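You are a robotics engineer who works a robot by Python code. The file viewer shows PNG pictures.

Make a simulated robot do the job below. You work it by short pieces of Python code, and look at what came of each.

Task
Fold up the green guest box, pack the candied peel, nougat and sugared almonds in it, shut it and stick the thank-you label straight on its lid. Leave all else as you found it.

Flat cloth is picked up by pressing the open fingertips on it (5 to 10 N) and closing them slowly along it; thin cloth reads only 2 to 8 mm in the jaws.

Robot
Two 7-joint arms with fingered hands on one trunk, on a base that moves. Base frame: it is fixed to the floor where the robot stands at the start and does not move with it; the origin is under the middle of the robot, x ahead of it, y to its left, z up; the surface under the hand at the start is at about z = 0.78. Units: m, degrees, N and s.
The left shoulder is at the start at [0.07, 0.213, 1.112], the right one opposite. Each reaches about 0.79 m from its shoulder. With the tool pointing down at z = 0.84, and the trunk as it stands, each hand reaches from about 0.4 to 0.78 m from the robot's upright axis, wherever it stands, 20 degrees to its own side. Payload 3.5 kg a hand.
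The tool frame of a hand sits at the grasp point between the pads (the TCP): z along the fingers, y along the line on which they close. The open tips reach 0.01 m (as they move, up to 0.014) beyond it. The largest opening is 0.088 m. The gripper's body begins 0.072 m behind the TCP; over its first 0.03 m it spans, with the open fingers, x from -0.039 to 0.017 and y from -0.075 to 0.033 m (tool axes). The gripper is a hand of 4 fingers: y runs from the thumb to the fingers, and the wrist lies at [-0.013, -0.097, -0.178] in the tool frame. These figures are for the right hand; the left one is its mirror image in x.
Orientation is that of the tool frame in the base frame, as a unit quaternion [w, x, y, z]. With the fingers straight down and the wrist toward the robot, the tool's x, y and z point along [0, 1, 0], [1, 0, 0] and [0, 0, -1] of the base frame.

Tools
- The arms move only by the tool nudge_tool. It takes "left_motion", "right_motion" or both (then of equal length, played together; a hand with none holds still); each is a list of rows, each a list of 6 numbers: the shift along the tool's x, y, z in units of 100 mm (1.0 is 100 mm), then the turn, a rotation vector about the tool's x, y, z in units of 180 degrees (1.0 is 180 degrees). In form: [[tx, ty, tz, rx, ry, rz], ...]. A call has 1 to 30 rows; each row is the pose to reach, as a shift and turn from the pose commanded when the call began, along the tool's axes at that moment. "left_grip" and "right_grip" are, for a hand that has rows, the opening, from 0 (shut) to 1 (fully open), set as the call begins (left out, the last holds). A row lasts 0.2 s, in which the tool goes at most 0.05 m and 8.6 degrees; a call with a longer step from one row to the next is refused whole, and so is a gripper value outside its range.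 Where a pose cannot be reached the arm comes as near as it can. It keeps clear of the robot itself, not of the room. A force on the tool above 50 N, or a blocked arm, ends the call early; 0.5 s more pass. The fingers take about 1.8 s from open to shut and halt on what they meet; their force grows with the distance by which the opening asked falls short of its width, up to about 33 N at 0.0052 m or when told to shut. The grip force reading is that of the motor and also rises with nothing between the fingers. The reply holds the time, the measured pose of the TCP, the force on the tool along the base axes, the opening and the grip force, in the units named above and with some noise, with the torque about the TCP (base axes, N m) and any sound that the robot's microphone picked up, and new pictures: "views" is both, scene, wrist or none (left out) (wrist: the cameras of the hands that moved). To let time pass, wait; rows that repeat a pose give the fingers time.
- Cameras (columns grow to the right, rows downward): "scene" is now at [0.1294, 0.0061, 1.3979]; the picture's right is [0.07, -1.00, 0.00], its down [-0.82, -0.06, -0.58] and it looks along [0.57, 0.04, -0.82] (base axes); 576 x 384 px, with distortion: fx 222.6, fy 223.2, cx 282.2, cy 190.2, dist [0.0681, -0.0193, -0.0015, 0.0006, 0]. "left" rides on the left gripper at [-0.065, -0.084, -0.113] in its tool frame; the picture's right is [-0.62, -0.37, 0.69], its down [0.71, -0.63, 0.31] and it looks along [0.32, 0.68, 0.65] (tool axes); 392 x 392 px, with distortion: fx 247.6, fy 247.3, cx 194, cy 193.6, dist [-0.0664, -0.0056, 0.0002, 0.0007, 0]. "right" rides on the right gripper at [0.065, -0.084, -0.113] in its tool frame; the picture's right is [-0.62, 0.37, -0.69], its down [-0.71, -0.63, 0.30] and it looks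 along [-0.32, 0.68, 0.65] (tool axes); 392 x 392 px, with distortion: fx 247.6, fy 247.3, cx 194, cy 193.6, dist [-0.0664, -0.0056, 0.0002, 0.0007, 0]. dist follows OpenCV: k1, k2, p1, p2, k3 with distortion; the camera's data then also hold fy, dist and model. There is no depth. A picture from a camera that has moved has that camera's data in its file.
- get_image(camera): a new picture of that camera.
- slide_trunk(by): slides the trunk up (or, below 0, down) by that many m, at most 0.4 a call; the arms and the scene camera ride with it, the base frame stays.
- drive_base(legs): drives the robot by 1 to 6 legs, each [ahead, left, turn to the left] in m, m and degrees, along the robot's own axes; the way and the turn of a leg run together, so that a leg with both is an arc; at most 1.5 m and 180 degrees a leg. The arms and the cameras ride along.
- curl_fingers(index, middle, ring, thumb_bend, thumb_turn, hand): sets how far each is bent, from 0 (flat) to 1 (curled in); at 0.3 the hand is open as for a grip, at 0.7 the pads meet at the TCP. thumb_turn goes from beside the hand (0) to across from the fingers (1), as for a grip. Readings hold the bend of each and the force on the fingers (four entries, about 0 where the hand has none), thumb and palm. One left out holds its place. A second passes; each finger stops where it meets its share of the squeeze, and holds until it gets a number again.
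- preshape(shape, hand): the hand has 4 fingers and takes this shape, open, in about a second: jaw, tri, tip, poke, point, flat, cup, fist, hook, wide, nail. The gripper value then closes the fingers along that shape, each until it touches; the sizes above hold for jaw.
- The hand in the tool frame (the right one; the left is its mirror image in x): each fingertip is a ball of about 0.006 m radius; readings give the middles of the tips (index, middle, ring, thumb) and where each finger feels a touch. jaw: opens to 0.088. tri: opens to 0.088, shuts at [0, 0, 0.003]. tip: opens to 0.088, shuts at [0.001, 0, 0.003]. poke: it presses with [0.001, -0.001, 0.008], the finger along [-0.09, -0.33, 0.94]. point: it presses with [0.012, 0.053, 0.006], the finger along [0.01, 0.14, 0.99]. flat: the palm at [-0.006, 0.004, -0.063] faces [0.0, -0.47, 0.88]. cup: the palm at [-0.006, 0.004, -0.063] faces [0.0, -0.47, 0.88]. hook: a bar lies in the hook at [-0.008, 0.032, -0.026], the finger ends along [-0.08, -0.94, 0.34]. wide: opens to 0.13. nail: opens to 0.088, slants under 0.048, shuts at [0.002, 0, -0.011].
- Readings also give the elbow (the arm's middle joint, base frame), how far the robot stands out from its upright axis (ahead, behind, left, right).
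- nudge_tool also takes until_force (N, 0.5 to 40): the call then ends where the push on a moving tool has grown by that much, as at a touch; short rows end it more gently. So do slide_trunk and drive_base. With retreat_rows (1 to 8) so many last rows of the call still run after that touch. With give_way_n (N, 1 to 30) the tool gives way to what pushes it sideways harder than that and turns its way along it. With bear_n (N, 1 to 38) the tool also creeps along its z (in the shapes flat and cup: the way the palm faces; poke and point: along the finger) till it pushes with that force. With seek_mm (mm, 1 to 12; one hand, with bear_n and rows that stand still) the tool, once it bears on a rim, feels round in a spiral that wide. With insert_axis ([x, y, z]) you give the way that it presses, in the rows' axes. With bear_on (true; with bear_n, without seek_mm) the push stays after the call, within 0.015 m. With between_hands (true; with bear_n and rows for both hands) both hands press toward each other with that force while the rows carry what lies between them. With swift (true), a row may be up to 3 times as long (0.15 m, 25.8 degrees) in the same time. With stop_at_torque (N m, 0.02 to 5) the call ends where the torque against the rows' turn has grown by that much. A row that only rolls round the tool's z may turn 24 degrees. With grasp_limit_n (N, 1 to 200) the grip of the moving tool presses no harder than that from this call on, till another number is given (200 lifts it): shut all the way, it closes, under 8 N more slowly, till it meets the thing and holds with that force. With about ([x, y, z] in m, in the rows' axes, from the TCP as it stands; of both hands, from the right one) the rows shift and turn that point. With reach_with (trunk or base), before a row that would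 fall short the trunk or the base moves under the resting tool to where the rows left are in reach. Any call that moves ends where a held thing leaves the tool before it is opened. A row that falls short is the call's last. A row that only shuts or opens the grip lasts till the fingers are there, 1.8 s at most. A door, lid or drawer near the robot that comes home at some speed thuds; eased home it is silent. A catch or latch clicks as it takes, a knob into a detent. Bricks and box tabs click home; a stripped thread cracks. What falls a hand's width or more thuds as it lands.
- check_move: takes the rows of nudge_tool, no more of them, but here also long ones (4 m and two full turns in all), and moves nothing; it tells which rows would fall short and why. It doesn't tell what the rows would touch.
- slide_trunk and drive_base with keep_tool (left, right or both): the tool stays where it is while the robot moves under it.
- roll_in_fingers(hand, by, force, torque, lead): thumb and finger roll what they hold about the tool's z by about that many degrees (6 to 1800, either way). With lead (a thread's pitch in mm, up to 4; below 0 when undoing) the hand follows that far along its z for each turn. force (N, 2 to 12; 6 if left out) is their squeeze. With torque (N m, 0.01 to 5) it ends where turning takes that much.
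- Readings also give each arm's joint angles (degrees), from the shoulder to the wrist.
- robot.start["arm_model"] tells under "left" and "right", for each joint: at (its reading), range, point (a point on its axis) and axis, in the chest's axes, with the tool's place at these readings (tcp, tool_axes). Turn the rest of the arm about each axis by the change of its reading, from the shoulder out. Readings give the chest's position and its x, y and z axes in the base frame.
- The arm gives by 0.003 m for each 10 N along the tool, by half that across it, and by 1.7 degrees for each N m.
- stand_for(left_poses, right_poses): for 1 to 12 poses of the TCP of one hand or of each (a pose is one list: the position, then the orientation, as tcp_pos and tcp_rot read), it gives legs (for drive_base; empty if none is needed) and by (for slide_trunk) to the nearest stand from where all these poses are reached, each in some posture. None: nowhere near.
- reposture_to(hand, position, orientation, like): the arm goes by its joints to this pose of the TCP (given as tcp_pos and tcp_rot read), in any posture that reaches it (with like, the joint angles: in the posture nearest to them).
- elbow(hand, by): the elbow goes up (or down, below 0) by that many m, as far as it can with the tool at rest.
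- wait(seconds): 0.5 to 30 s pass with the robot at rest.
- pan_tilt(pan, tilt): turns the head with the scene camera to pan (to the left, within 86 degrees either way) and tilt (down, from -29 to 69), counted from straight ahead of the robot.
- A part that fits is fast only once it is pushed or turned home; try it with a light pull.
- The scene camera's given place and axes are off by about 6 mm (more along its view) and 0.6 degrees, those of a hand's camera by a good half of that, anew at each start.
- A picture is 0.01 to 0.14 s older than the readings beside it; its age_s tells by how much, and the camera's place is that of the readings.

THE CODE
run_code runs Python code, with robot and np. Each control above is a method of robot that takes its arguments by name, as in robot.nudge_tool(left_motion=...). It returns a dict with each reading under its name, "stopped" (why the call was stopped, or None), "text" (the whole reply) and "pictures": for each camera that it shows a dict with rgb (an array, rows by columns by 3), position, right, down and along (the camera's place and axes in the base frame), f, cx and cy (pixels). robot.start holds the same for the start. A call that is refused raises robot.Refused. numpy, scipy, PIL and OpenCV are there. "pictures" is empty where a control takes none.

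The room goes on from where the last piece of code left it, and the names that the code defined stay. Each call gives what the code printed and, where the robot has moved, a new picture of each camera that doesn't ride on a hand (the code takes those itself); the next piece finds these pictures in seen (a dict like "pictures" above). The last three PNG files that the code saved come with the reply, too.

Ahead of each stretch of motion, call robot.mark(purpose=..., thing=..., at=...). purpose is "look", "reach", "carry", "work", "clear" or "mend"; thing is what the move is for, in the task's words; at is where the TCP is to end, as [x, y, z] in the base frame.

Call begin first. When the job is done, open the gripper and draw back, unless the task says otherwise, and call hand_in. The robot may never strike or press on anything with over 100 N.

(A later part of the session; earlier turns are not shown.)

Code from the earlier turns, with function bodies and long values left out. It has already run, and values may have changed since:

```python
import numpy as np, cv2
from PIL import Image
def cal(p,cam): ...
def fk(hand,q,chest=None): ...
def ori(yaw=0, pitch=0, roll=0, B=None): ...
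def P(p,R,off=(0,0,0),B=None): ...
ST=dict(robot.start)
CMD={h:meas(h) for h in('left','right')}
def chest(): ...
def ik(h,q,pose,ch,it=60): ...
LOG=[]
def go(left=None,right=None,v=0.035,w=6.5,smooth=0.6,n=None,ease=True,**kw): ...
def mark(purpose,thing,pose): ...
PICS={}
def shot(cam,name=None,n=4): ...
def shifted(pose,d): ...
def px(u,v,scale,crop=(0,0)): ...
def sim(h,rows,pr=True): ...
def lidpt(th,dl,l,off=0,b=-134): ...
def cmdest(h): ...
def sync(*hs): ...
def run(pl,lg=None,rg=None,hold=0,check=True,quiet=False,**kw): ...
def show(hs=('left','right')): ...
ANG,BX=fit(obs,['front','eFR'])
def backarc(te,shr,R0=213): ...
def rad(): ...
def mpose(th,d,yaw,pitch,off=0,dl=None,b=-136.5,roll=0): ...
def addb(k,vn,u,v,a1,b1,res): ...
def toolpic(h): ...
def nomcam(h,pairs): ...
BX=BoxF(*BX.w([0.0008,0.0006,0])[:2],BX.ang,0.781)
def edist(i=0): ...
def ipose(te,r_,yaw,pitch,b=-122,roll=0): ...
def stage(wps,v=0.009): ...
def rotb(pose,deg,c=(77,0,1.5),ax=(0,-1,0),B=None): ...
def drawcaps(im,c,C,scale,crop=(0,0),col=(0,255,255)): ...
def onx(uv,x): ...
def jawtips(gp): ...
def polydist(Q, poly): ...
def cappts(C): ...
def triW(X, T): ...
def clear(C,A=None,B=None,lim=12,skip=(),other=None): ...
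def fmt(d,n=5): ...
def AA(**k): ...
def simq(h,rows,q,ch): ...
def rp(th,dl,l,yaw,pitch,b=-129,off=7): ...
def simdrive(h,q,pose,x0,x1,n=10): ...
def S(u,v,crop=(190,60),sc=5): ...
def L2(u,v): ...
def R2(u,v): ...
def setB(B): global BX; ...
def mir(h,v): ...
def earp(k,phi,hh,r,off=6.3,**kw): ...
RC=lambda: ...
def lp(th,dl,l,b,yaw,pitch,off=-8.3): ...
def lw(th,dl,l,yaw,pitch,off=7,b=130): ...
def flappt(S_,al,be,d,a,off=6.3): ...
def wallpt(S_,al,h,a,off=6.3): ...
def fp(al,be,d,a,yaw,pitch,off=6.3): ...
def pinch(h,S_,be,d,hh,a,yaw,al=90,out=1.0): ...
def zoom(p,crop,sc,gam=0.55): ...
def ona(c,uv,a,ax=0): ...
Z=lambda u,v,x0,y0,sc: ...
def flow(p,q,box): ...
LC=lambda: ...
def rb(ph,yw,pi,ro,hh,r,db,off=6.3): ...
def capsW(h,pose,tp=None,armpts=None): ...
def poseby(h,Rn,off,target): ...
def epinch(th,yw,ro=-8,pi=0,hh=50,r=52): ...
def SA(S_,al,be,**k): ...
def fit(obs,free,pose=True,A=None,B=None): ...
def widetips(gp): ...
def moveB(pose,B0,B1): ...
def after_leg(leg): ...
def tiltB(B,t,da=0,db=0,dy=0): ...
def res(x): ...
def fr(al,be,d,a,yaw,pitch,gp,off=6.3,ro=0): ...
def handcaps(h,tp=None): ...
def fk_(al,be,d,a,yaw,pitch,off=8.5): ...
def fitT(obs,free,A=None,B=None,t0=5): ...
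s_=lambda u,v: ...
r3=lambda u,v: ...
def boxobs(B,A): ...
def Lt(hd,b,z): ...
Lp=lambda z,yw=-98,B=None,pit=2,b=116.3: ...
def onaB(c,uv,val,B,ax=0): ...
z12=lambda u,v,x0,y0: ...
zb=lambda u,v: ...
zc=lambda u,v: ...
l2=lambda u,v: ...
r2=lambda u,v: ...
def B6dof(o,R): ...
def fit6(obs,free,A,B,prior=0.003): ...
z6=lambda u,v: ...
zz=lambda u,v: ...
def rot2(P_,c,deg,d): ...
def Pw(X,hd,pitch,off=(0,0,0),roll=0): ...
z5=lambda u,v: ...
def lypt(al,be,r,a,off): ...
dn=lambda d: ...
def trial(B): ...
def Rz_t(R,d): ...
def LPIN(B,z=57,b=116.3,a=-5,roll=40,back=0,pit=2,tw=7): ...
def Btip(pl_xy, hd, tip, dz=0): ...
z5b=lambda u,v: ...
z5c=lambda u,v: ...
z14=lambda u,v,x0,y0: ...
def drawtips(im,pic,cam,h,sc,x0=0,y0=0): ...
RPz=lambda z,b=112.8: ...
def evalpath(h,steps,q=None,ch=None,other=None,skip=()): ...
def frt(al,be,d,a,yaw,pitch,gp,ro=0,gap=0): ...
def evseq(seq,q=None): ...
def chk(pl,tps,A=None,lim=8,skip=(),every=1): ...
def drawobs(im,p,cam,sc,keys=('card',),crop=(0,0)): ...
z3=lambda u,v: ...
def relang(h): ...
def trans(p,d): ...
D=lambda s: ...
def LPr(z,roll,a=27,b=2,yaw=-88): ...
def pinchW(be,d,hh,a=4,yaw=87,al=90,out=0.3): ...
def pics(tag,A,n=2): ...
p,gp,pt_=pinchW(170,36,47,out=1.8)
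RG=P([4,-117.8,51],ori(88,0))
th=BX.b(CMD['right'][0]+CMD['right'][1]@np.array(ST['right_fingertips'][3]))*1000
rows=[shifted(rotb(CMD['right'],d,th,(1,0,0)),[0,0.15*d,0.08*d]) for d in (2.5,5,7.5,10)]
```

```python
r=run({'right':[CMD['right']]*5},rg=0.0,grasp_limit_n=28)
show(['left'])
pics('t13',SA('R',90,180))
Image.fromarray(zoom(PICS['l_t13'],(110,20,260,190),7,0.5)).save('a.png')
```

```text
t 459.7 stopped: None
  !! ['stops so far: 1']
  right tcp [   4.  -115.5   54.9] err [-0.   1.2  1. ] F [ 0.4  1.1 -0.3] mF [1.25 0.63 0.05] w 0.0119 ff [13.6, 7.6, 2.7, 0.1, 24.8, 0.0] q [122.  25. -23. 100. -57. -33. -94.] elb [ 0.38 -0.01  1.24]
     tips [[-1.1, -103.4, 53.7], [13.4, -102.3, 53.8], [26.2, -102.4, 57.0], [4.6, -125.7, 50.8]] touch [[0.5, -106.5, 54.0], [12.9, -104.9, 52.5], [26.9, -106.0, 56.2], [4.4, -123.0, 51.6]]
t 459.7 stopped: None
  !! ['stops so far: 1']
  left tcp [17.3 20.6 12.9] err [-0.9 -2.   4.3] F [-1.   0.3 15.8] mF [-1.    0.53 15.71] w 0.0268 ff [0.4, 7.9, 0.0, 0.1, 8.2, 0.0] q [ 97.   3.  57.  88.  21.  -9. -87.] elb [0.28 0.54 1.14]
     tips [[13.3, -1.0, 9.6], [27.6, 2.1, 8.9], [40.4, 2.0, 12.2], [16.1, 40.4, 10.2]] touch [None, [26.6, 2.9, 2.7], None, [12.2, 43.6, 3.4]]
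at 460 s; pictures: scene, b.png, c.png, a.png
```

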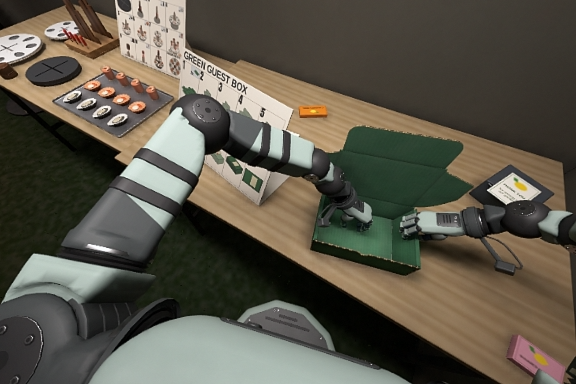

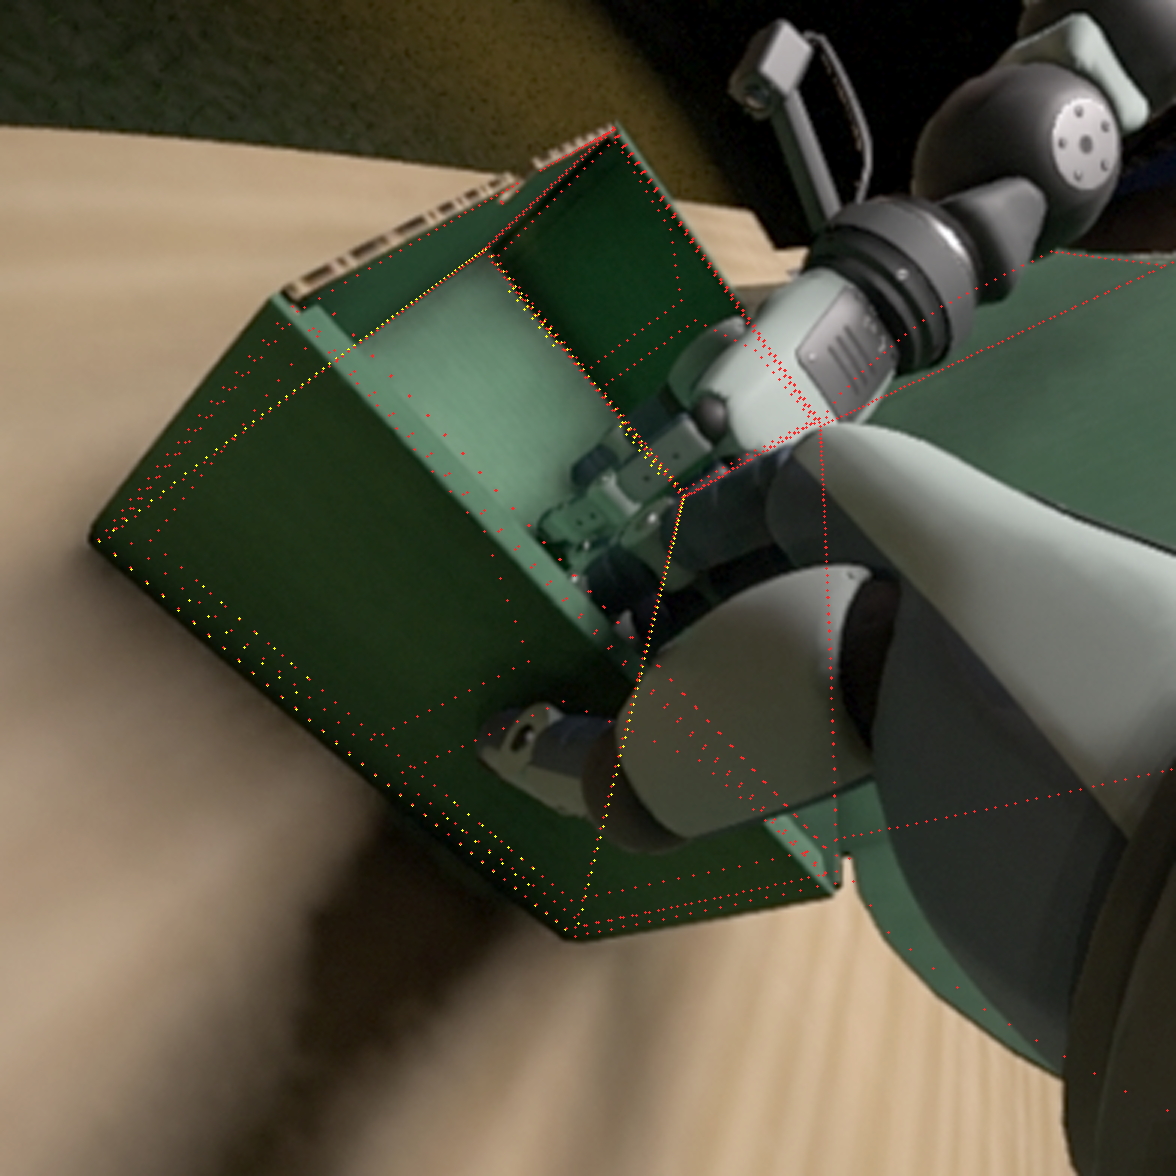

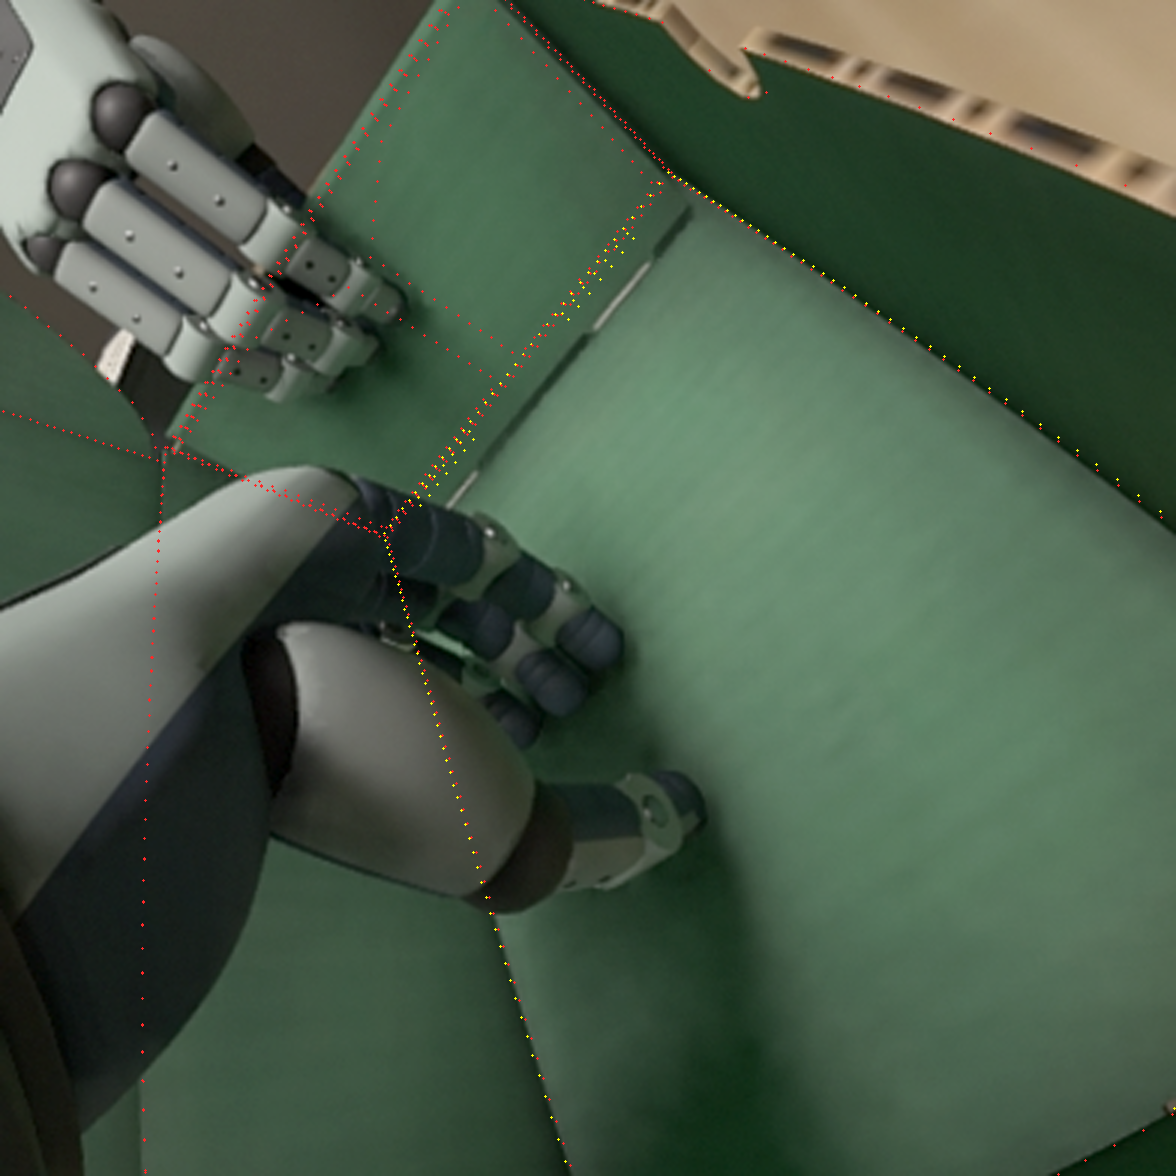

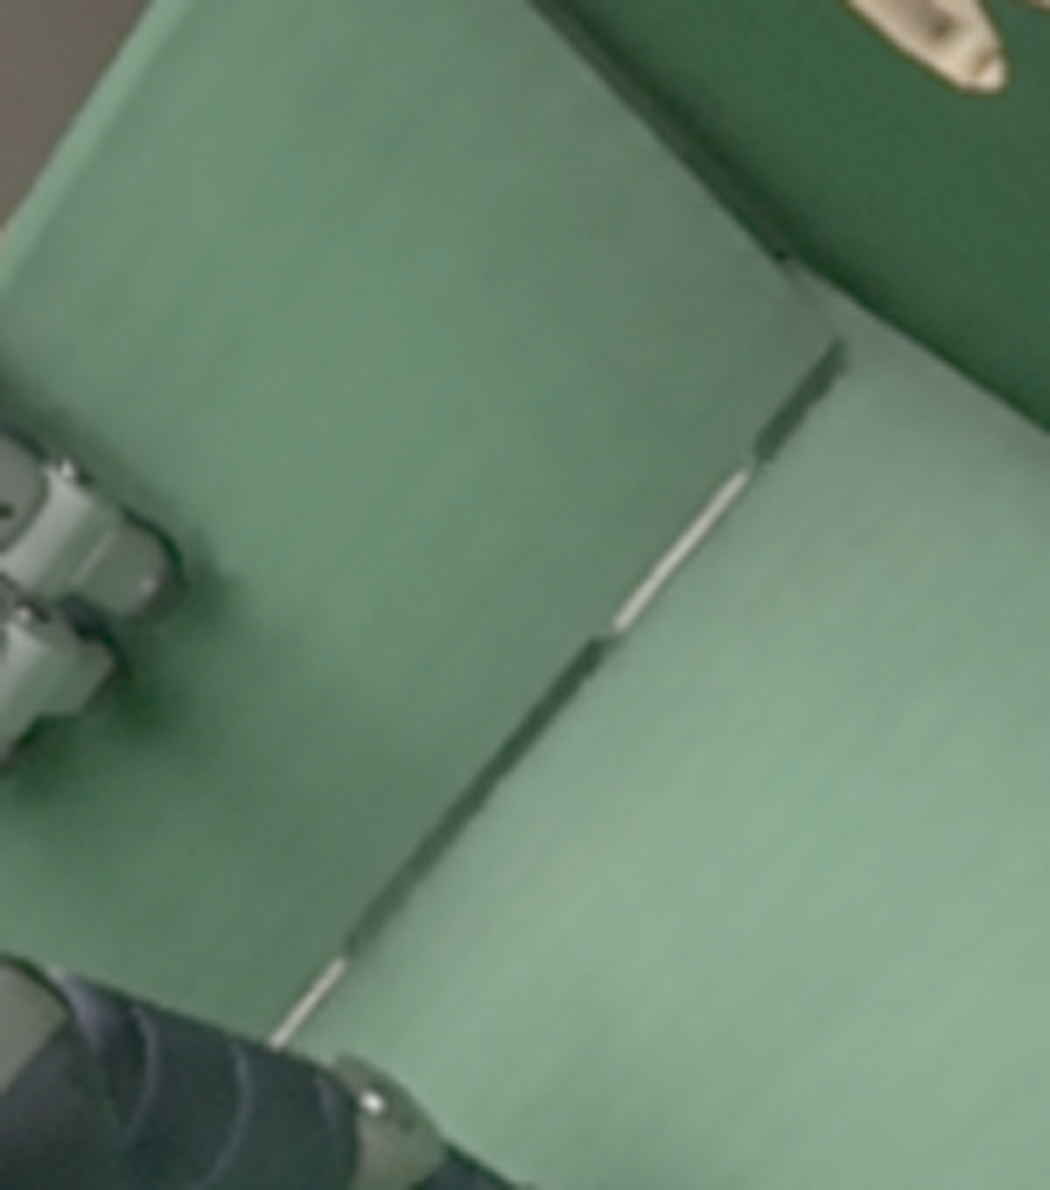

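```python
for l in LOG[-6:]:
    print(l['time_s'],(np.array(l['right_ft_torque'])@BX.R).round(2),(np.array(l['right_ft_force'])@BX.R).round(1),l['right_finger forces'],l['right_fingertips'])
pr=shot('right','r_t13',8); pl_=shot('left','l_t13',8)
Image.fromarray(zoom(pr,(75,80,145,150),14,0.6)).save('a.png')
Image.fromarray(zoom(pr,(235,245,305,315),14,0.6)).save('b.png')
cl=cal(pl_,'left')
z7=lambda u,v:((u+.5)/7-.5+110,(v+.5)/7-.5+20)
for uv,a_ in [((843,340),-70.5),((745,472),-53),((617,628),-28),((345,960),28)]:
    print(np.round(onaB(cl,z7(*uv),a_,BX,0),1))
Image.fromarray(zoom(pl_,(190,55,245,125),16,0.6)).save('c.png')
```

```text
451.6 [ 0.03 -0.02  0.02] [0.4 0.7 2.4] [1.9, 1.3, 0.0, 0.0, 2.2, 0.0] [[0.0054, 0.0246, 0.0033], [-0.0087, 0.0252, 0.0037], [-0.0227, 0.0239, 0.0], [0.0005, -0.0231, 0.002]]
452.9 [-0.    0.02  0.04] [-0.  -2.   0.3] [2.8, 1.1, 0.0, 0.1, 5.8, 0.0] [[0.0048, 0.0157, 0.0036], [-0.0094, 0.0168, 0.0019], [-0.0229, 0.0197, -0.0002], [-0.0001, -0.0137, 0.0012]]
454.0 [ 0.04 -0.01 -0.02] [-1.4  1.4  1.8] [4.5, 3.6, 0.3, 0.0, 7.1, 0.1] [[0.0049, 0.0133, 0.003], [-0.0083, 0.0152, 0.0026], [-0.0234, 0.015, -0.0012], [0.0002, -0.0144, 0.0023]]
455.7 [ 0.04 -0.02 -0.02] [1.7 4.9 0.2] [8.0, 4.3, 1.6, 0.0, 9.4, 0.1] [[0.0049, 0.0133, 0.003], [-0.0083, 0.0152, 0.0026], [-0.0222, 0.0146, -0.0002], [0.0002, -0.0125, 0.0014]]
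457.5 [-0.06 -0.02  0.02] [ 1.1  1.4 -0.3] [5.8, 3.1, 1.1, 0.0, 10.3, 0.0] [[0.0051, 0.0129, 0.0027], [-0.0086, 0.0143, 0.0032], [-0.0222, 0.0146, -0.0002], [-0.0011, -0.0118, 0.0022]]
459.7 [-0.01 -0.02  0.07] [ 0.4  1.1 -0.3] [13.6, 7.6, 2.7, 0.1, 24.8, 0.0] [[0.0055, 0.0115, 0.0032], [-0.009, 0.0132, 0.0033], [-0.0217, 0.014, 0.0], [-0.001, -0.0107, 0.0024]]
[-70.5 -77.9  15.1]
[-53.  -36.5  40.5]
[ -28.  -108.9   -6. ]
[ 28.  -95.3   2.9]
at 460 s; pictures: a.png, b.png, c.png
```

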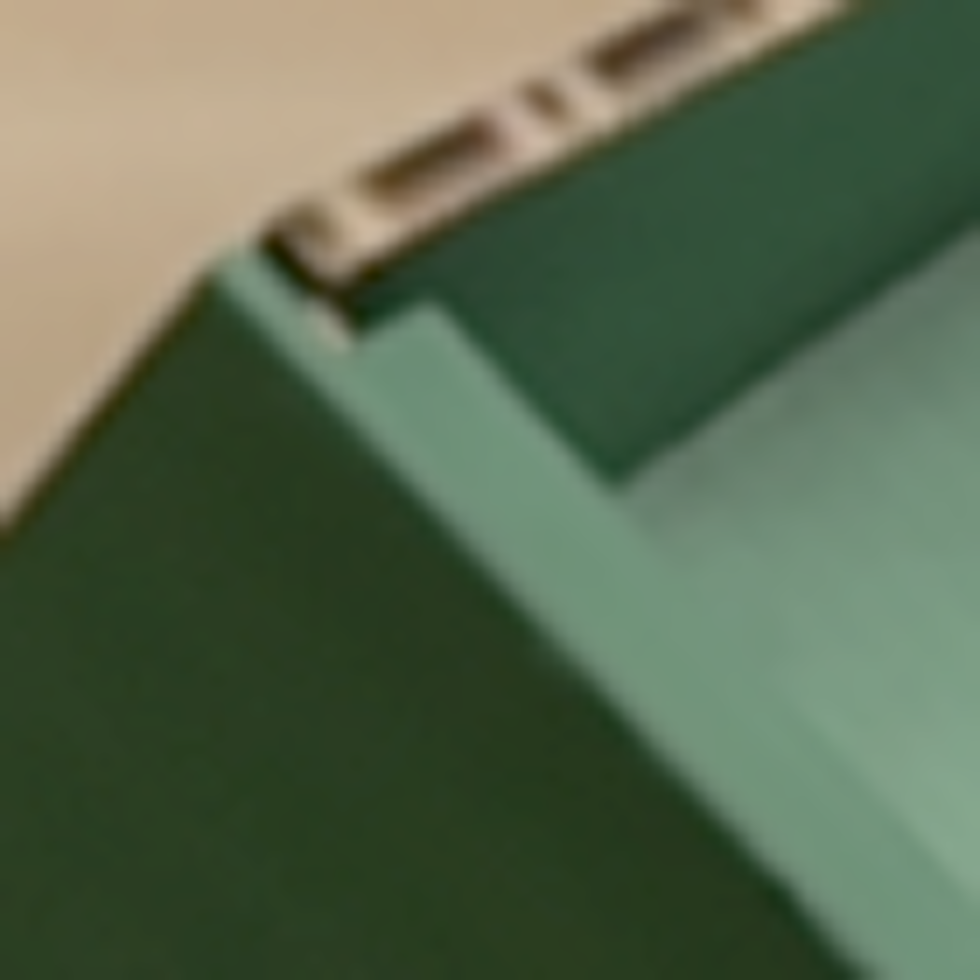

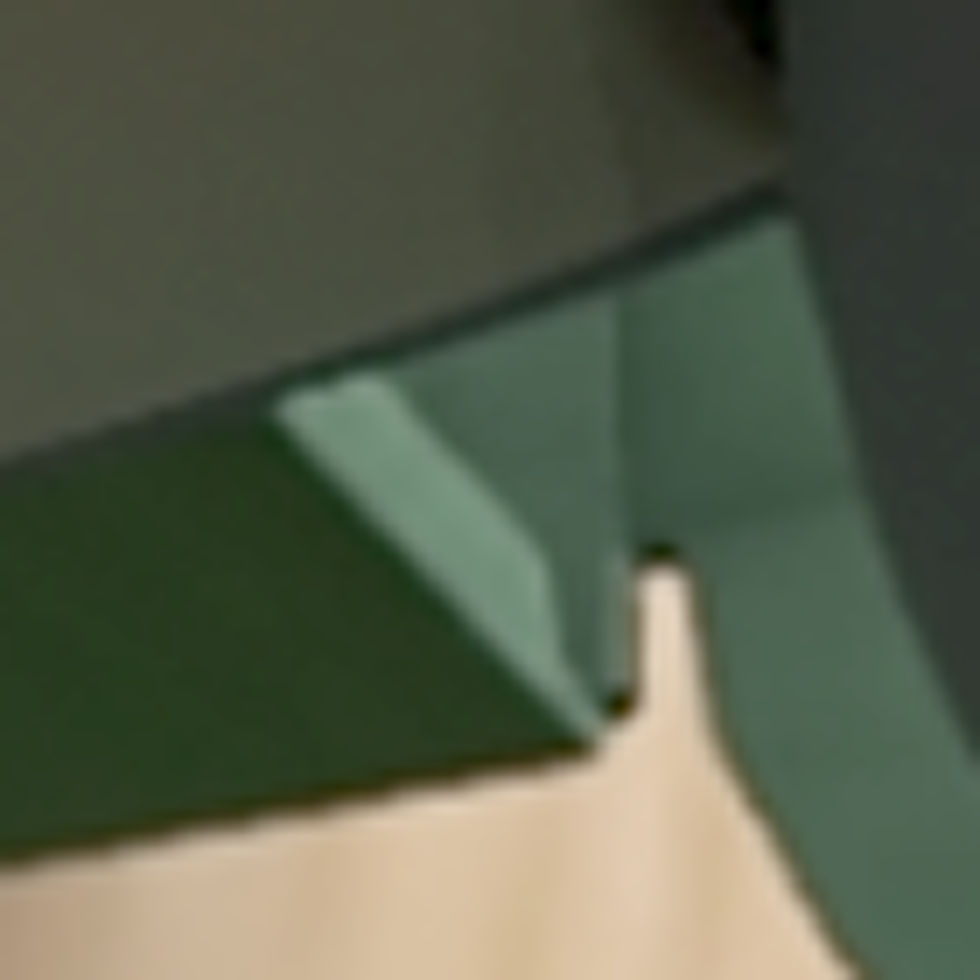

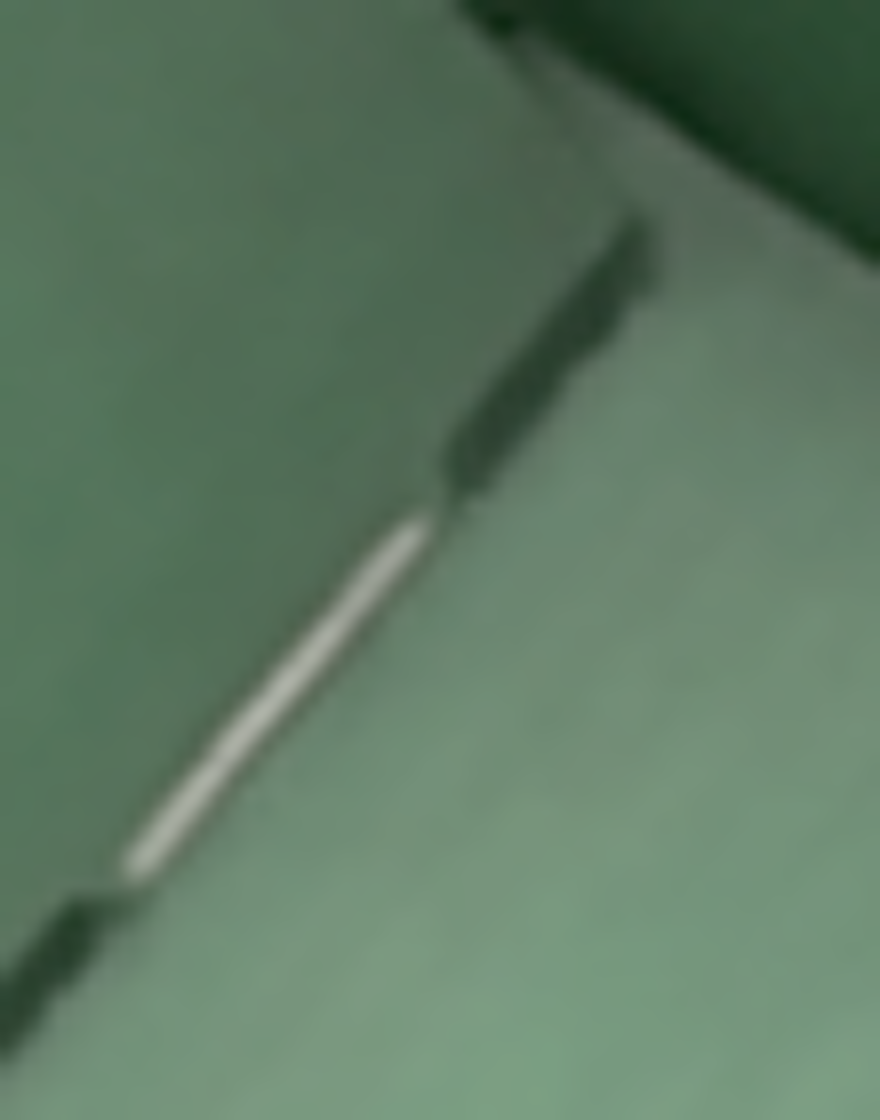

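```python
th=BX.b(CMD['right'][0]+CMD['right'][1]@np.array(ST['right_fingertips'][3]))*1000; print(th)
c0=CMD['right']
rows=[shifted(rotb(c0,d,th,(1,0,0)),[0,-0.05*d,0.12*d]) for d in (2.5,5,7.5,10,12)]
print(sim('right',rows)[-1][2][3:6,1])
mark('work','right inner flap of the guest box',rows[-1])
r=run({'right':rows},hold=2)
show(['left']); print((np.array(ST['right_ft_torque'])@BX.R).round(2))
pics('t14',SA('R',90,180))
Image.fromarray(zoom(PICS['l_t14'],(110,20,260,190),7,0.5)).save('a.png')
```

```text
[   4.62596621 -126.88142631   49.72029628]
right sim: maxerr 0.0000 minmargin 19 elbow y range -0.059 -0.021 end q [115.  37. -15.  90. -65. -41. -90.]
[-0.05892417 -0.09711698 -0.04059603]
t 461.3 stopped: None
  !! ['stops so far: 1']
  right tcp [   3.  -117.4   56.8] err [-1.   1.  -0.6] F [ 0.4  1.2 -2.8] mF [ 0.75  0.94 -3.6 ] w 0.012 ff [12.8, 7.6, 2.5, 0.0, 24.1, 0.0] q [116.  36. -16.  92. -65. -41. -91.] elb [ 0.38 -0.05  1.2 ]
     tips [[-0.8, -104.7, 58.5], [12.4, -104.1, 58.3], [25.1, -104.9, 61.5], [2.0, -126.1, 52.4]] touch [[-0.6, -107.4, 58.0], [12.4, -107.8, 57.2], [25.2, -109.0, 60.8], [3.4, -123.4, 52.0]]
t 461.3 stopped: None
  !! ['stops so far: 1']
  left tcp [17.7 19.1 14.1] err [-0.5 -3.4  5.5] F [-3.2 -0.6 16.5] mF [-1.9  -0.49 16.23] w 0.0269 ff [5.2, 8.4, 0.0, 0.1, 2.5, 0.0] q [ 97.   3.  57.  88.  20.  -9. -88.] elb [0.28 0.54 1.14]
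     tips [[14.0, 0.0, 10.4], [28.2, -0.8, 10.7], [40.8, 0.5, 13.6], [17.1, 40.9, 11.0]] touch [[10.3, -0.4, 4.1], [27.9, 0.5, 3.7], None, [14.1, 43.5, 4.2]]
[-0.14  0.02  0.1 ]
at 461 s; pictures: scene, b.png, c.png, a.png
```

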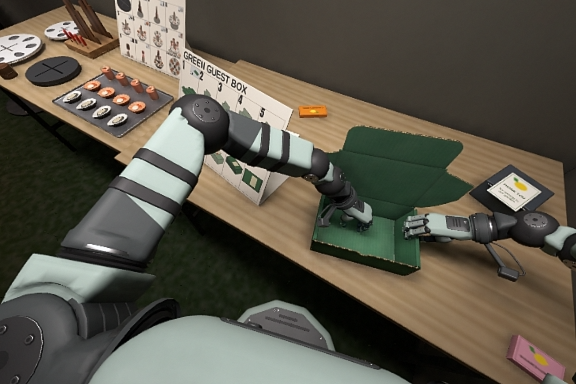

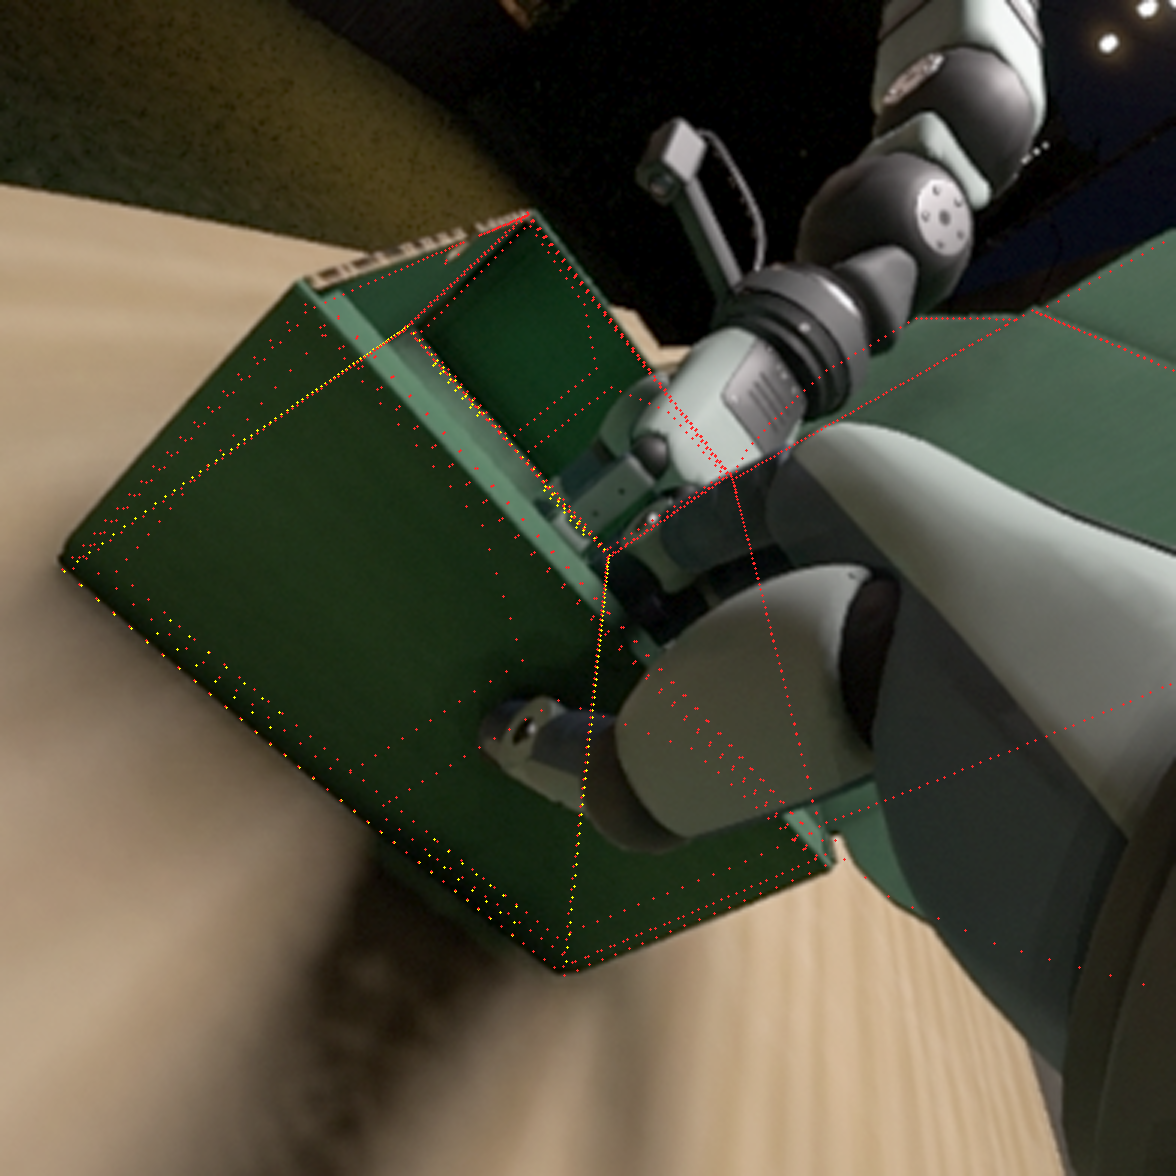

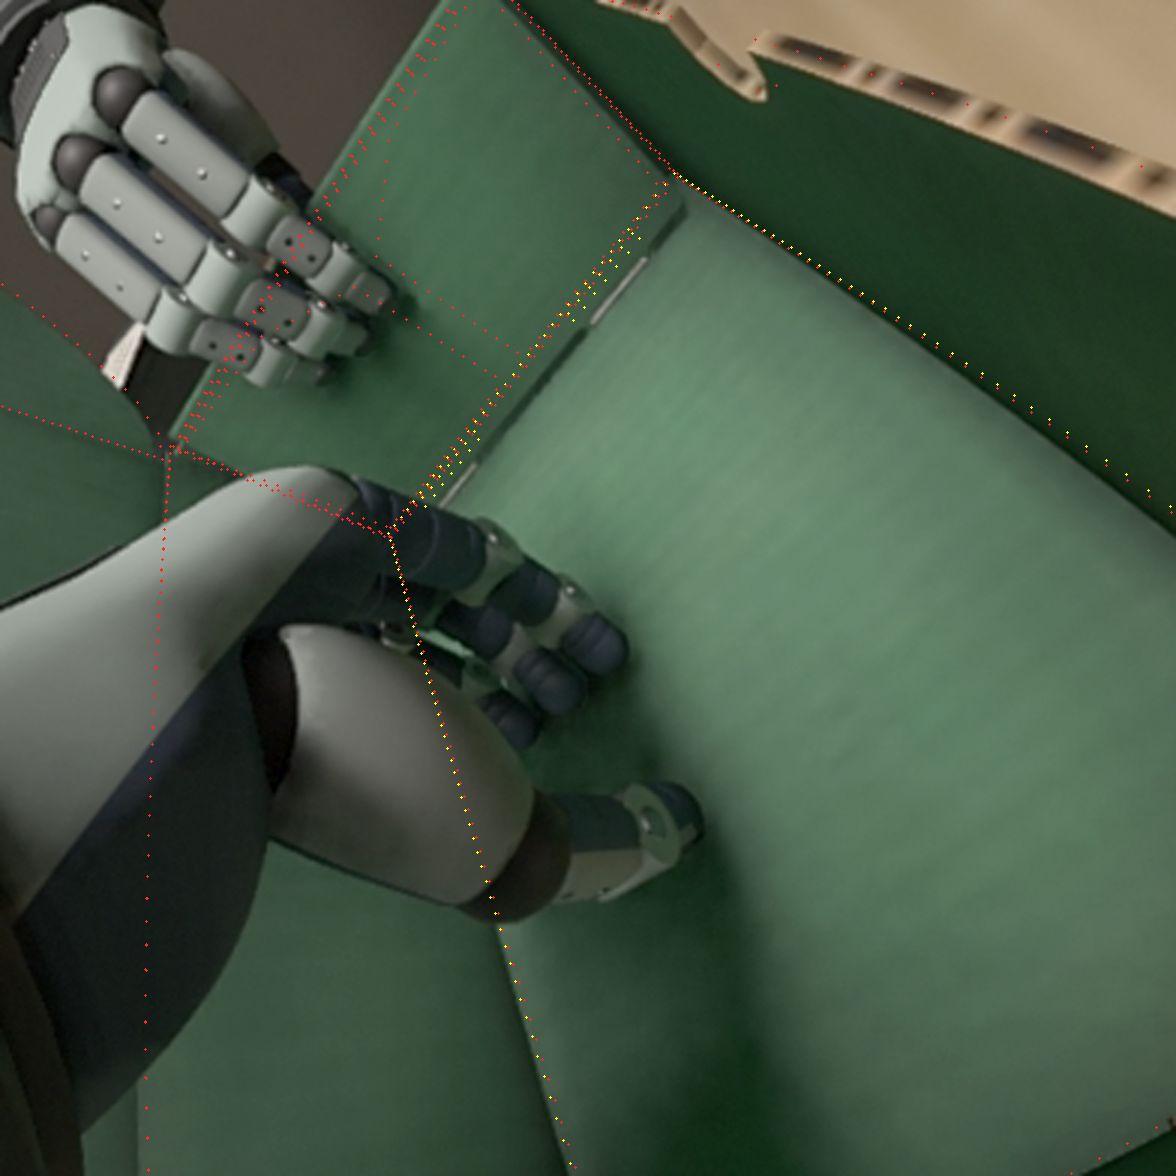

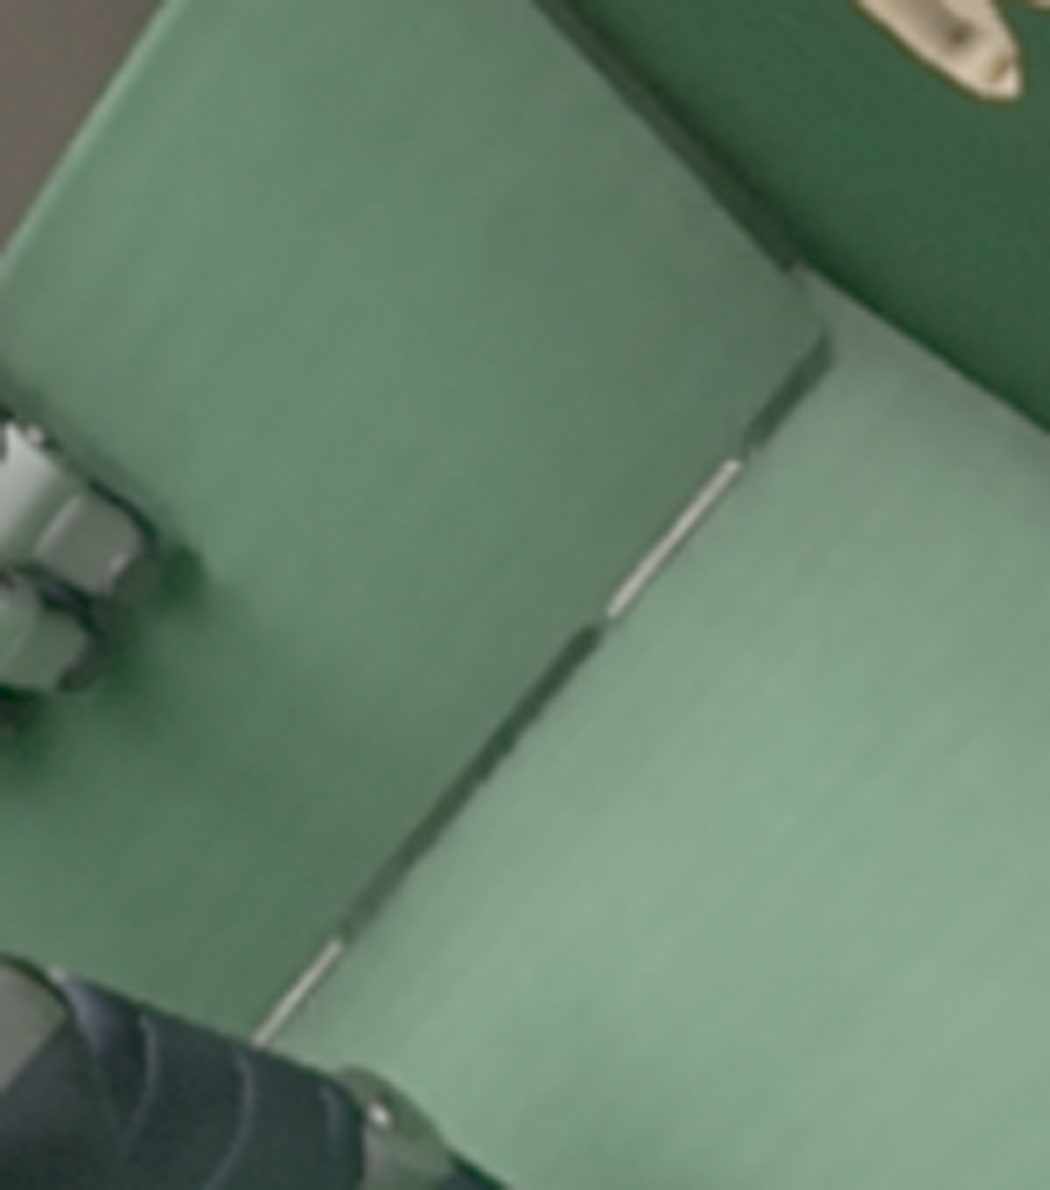

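```python
RCn=RC()
def lowpush(gp,pitch,b,a=3,yaw=-88,zc=12.0):
    tp=jawtips(gp); R=ori(yaw,pitch); T=np.array([mir('left',t) for t in tp]); Wz=(T@(BX.R.T@R).T)
    mid=(T[0]+T[1])/2; z=zc+ (BX.R.T@R@mid)[2]-Wz[:,2].min()
    return P([a,b,z],R,mid),z
for gp in (0.0,0.15,0.3,0.5):
    for pitch in (15,25,35,45):
        p,z=lowpush(gp,pitch,-100); q,e=ik('left',ST['left_joint angles'],p,chest(),150); pts=fk('left',q,chest())[2]
        C=capsW('left',p,jawtips(gp),pts); X,r_,n_=cappts(C); Xb=BX.b(X)*1000
        m=Xb[:,2]<80; i=np.argmin((Xb[:,1]-r_*1000)[m])
        print(gp,pitch,'tipz %.0f'%z,'contact',np.array(n_)[m][i],'b%.0f z%.0f'%((Xb[:,1]-r_*1000)[m][i],Xb[m][i,2]),'q2 %d'%q[1],fmt(clear(C,SA('R',90,180),None,12,('base','table','s2R','eFR','eBR','sideR'),RCn),4))
```

```text
0.0 15 tipz 15 contact ring1 b-120 z49 q2 -6 other ring2/palm:-19 s1R/idx1:-4 s1R/mid1:-4 s1R/palm:-3
0.0 25 tipz 17 contact ring1 b-114 z53 q2 0 other ring2/ring1:-14 front/cam:-10 s1R/idx1:6 s1R/mid1:6
0.0 35 tipz 19 contact idx2 b-108 z33 q2 2 front/cam:-15 s1L/fore1:-12 s2L/fore1:-11 sideL/fore1:-10
0.0 45 tipz 21 contact idx3 b-106 z21 q2 3 sideL/fore1:-45 s1L/fore1:-45 s2L/fore1:-38 s2L/wrist:-35
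0.15 15 tipz 19 contact ring1 b-117 z53 q2 -4 other ring2/palm:-16 s1R/idx1:2 s1R/mid1:2 s1R/ring1:2
0.15 25 tipz 23 contact ring1 b-111 z58 q2 0 other mid3/mid1:-11 front/cam:-6 s1R/idx1:10 front/brk:10
0.15 35 tipz 27 contact idx2 b-107 z41 q2 3 front/cam:-15 s1L/fore1:-11 s2L/fore1:-11 s1L/wrist:-8
0.15 45 tipz 30 contact idx3 b-106 z30 q2 5 s2L/fore1:-43 s1L/fore1:-42 s2L/wrist:-40 s1L/wrist:-39
0.3 15 tipz 22 contact ring1 b-114 z56 q2 -3 other ring2/ring1:-13 s1R/idx1:6 s1R/mid1:7 s1R/ring1:7
0.3 25 tipz 28 contact idx2 b-108 z42 q2 1 other ring3/ring1:-10 front/cam:-3 s1R/ring1:11 s1R/idx1:12
0.3 35 tipz 34 contact idx3 b-106 z34 q2 5 front/cam:-15 s1L/fore1:-10 s2L/fore1:-9 other ring2/ring1:-7
0.3 45 tipz 39 contact idx3 b-106 z39 q2 6 s1L/fore1:-43 s2L/fore1:-41 s1L/wrist:-40 s2L/wrist:-38
0.5 15 tipz 26 contact ring1 b-109 z61 q2 -1 other ring3/ring1:-10 s1R/ring1:11 s1R/idx1:11 s1R/mid1:12
0.5 25 tipz 35 contact idx2 b-107 z49 q2 3 other ring2/ring1:-9 front/cam:0 s1R/ring1:12
0.5 35 tipz 44 contact mid3 b-106 z44 q2 6 front/cam:-15 s1L/fore1:-7 other mid3/mid2:-6 s2L/fore1:-5
0.5 45 tipz 51 contact mid3 b-106 z51 q2 7 s1L/fore1:-36 sideL/fore1:-35 s2L/fore1:-34 s1L/wrist:-34
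at 461 s; pictures: none, as the robot has not moved
```

```python
tt=np.array(ST['right_fingertips'][3])*1000
def PT(pitch,z,b=-127.6): return P([4,b,z],ori(88,pitch),tt)
print(BX.b(CMD['right'][0]+CMD['right'][1]@tt/1000)*1000)
rows=[PT(22,50.5),PT(16,49.5),PT(9.5,48.5),PT(3,47.5),PT(-3,47)]
print(fmt(clear(capsW('right',rows[-1]),SA('R',89,165),None,3,(),LC()),8))
mark('work','right inner flap of the guest box',rows[-1])
r=run({'right':rows},rg=0.0,grasp_limit_n=7)
r=run({'right':[PT(-3,47,-126.6)]*3+[PT(p,47+0.12*(p+3),-126.6) for p in (0,3,6,9)]},rg=0.0,grasp_limit_n=33,hold=2)
show(['left']); print((np.array(ST['right_ft_torque'])@BX.R).round(2))
pics('t15',SA('R',90,180))
Image.fromarray(zoom(PICS['l_t15'],(110,20,260,190),7,0.5)).save('a.png')
```

```text
[   2.9619013  -127.02424748   52.85495716]
s2R/idx3:-6 s2R/mid3:-6 s2R/ring3:-6 sideR/th1:-3 s1R/th1:-2 sideR/th3:-1 sideR/th2:-1 s1R/thenar:-0
t 462.8 stopped: None
  !! ['stops so far: 1']
  right tcp [   5.1 -115.4   54. ] err [0.1 2.5 6.5] F [0.1 3.9 7.2] mF None w 0.0155 ff [5.9, 3.9, 0.4, 0.1, 5.6, 0.1] q [126.  13. -25. 106. -50. -26. -94.] elb [0.37 0.05 1.27]
     tips [[1.1, -103.3, 50.2], [14.7, -103.7, 51.4], [28.7, -102.6, 53.4], [3.9, -128.5, 52.7]] touch [[-0.6, -107.6, 50.0], [15.2, -108.3, 50.8], [28.5, -108.2, 52.7], [3.6, -123.7, 52.0]]
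t 465.1 stopped: None
  !! ['stops so far: 1']
  right tcp [   4.7 -117.6   53.7] err [-0.4 -0.4  2.8] F [-0.1 -2.8  0.6] mF [-0.37 -1.61 -0.14] w 0.0094 ff [15.0, 7.6, 3.3, 0.0, 28.0, 0.0] q [122.  24. -23. 100. -57. -32. -95.] elb [0.38 0.   1.24]
     tips [[0.3, -110.1, 52.6], [13.9, -109.1, 52.4], [26.7, -108.6, 55.8], [4.4, -123.6, 51.7]] touch [[0.6, -112.4, 52.5], [13.5, -111.9, 53.2], [27.8, -111.7, 57.0], [4.4, -120.9, 51.4]]
t 465.1 stopped: None
  !! ['stops so far: 1']
  left tcp [17.4 18.4 12.2] err [-0.8 -4.2  3.6] F [-0.  -1.6 15.6] mF [-0.09 -2.14 16.74] w 0.0272 ff [7.3, 1.7, 0.1, 0.0, 6.3, 0.1] q [ 97.   3.  57.  88.  20.  -9. -87.] elb [0.28 0.54 1.14]
     tips [[13.6, -1.6, 9.2], [27.8, -0.9, 9.0], [40.5, -0.2, 11.6], [17.1, 38.8, 9.9]] touch [[9.6, -3.3, 2.0], [25.7, 1.8, 2.6], None, [13.2, 43.0, 2.2]]
[-0.11  0.02  0.08]
at 465 s; pictures: scene, b.png, c.png, a.png
```

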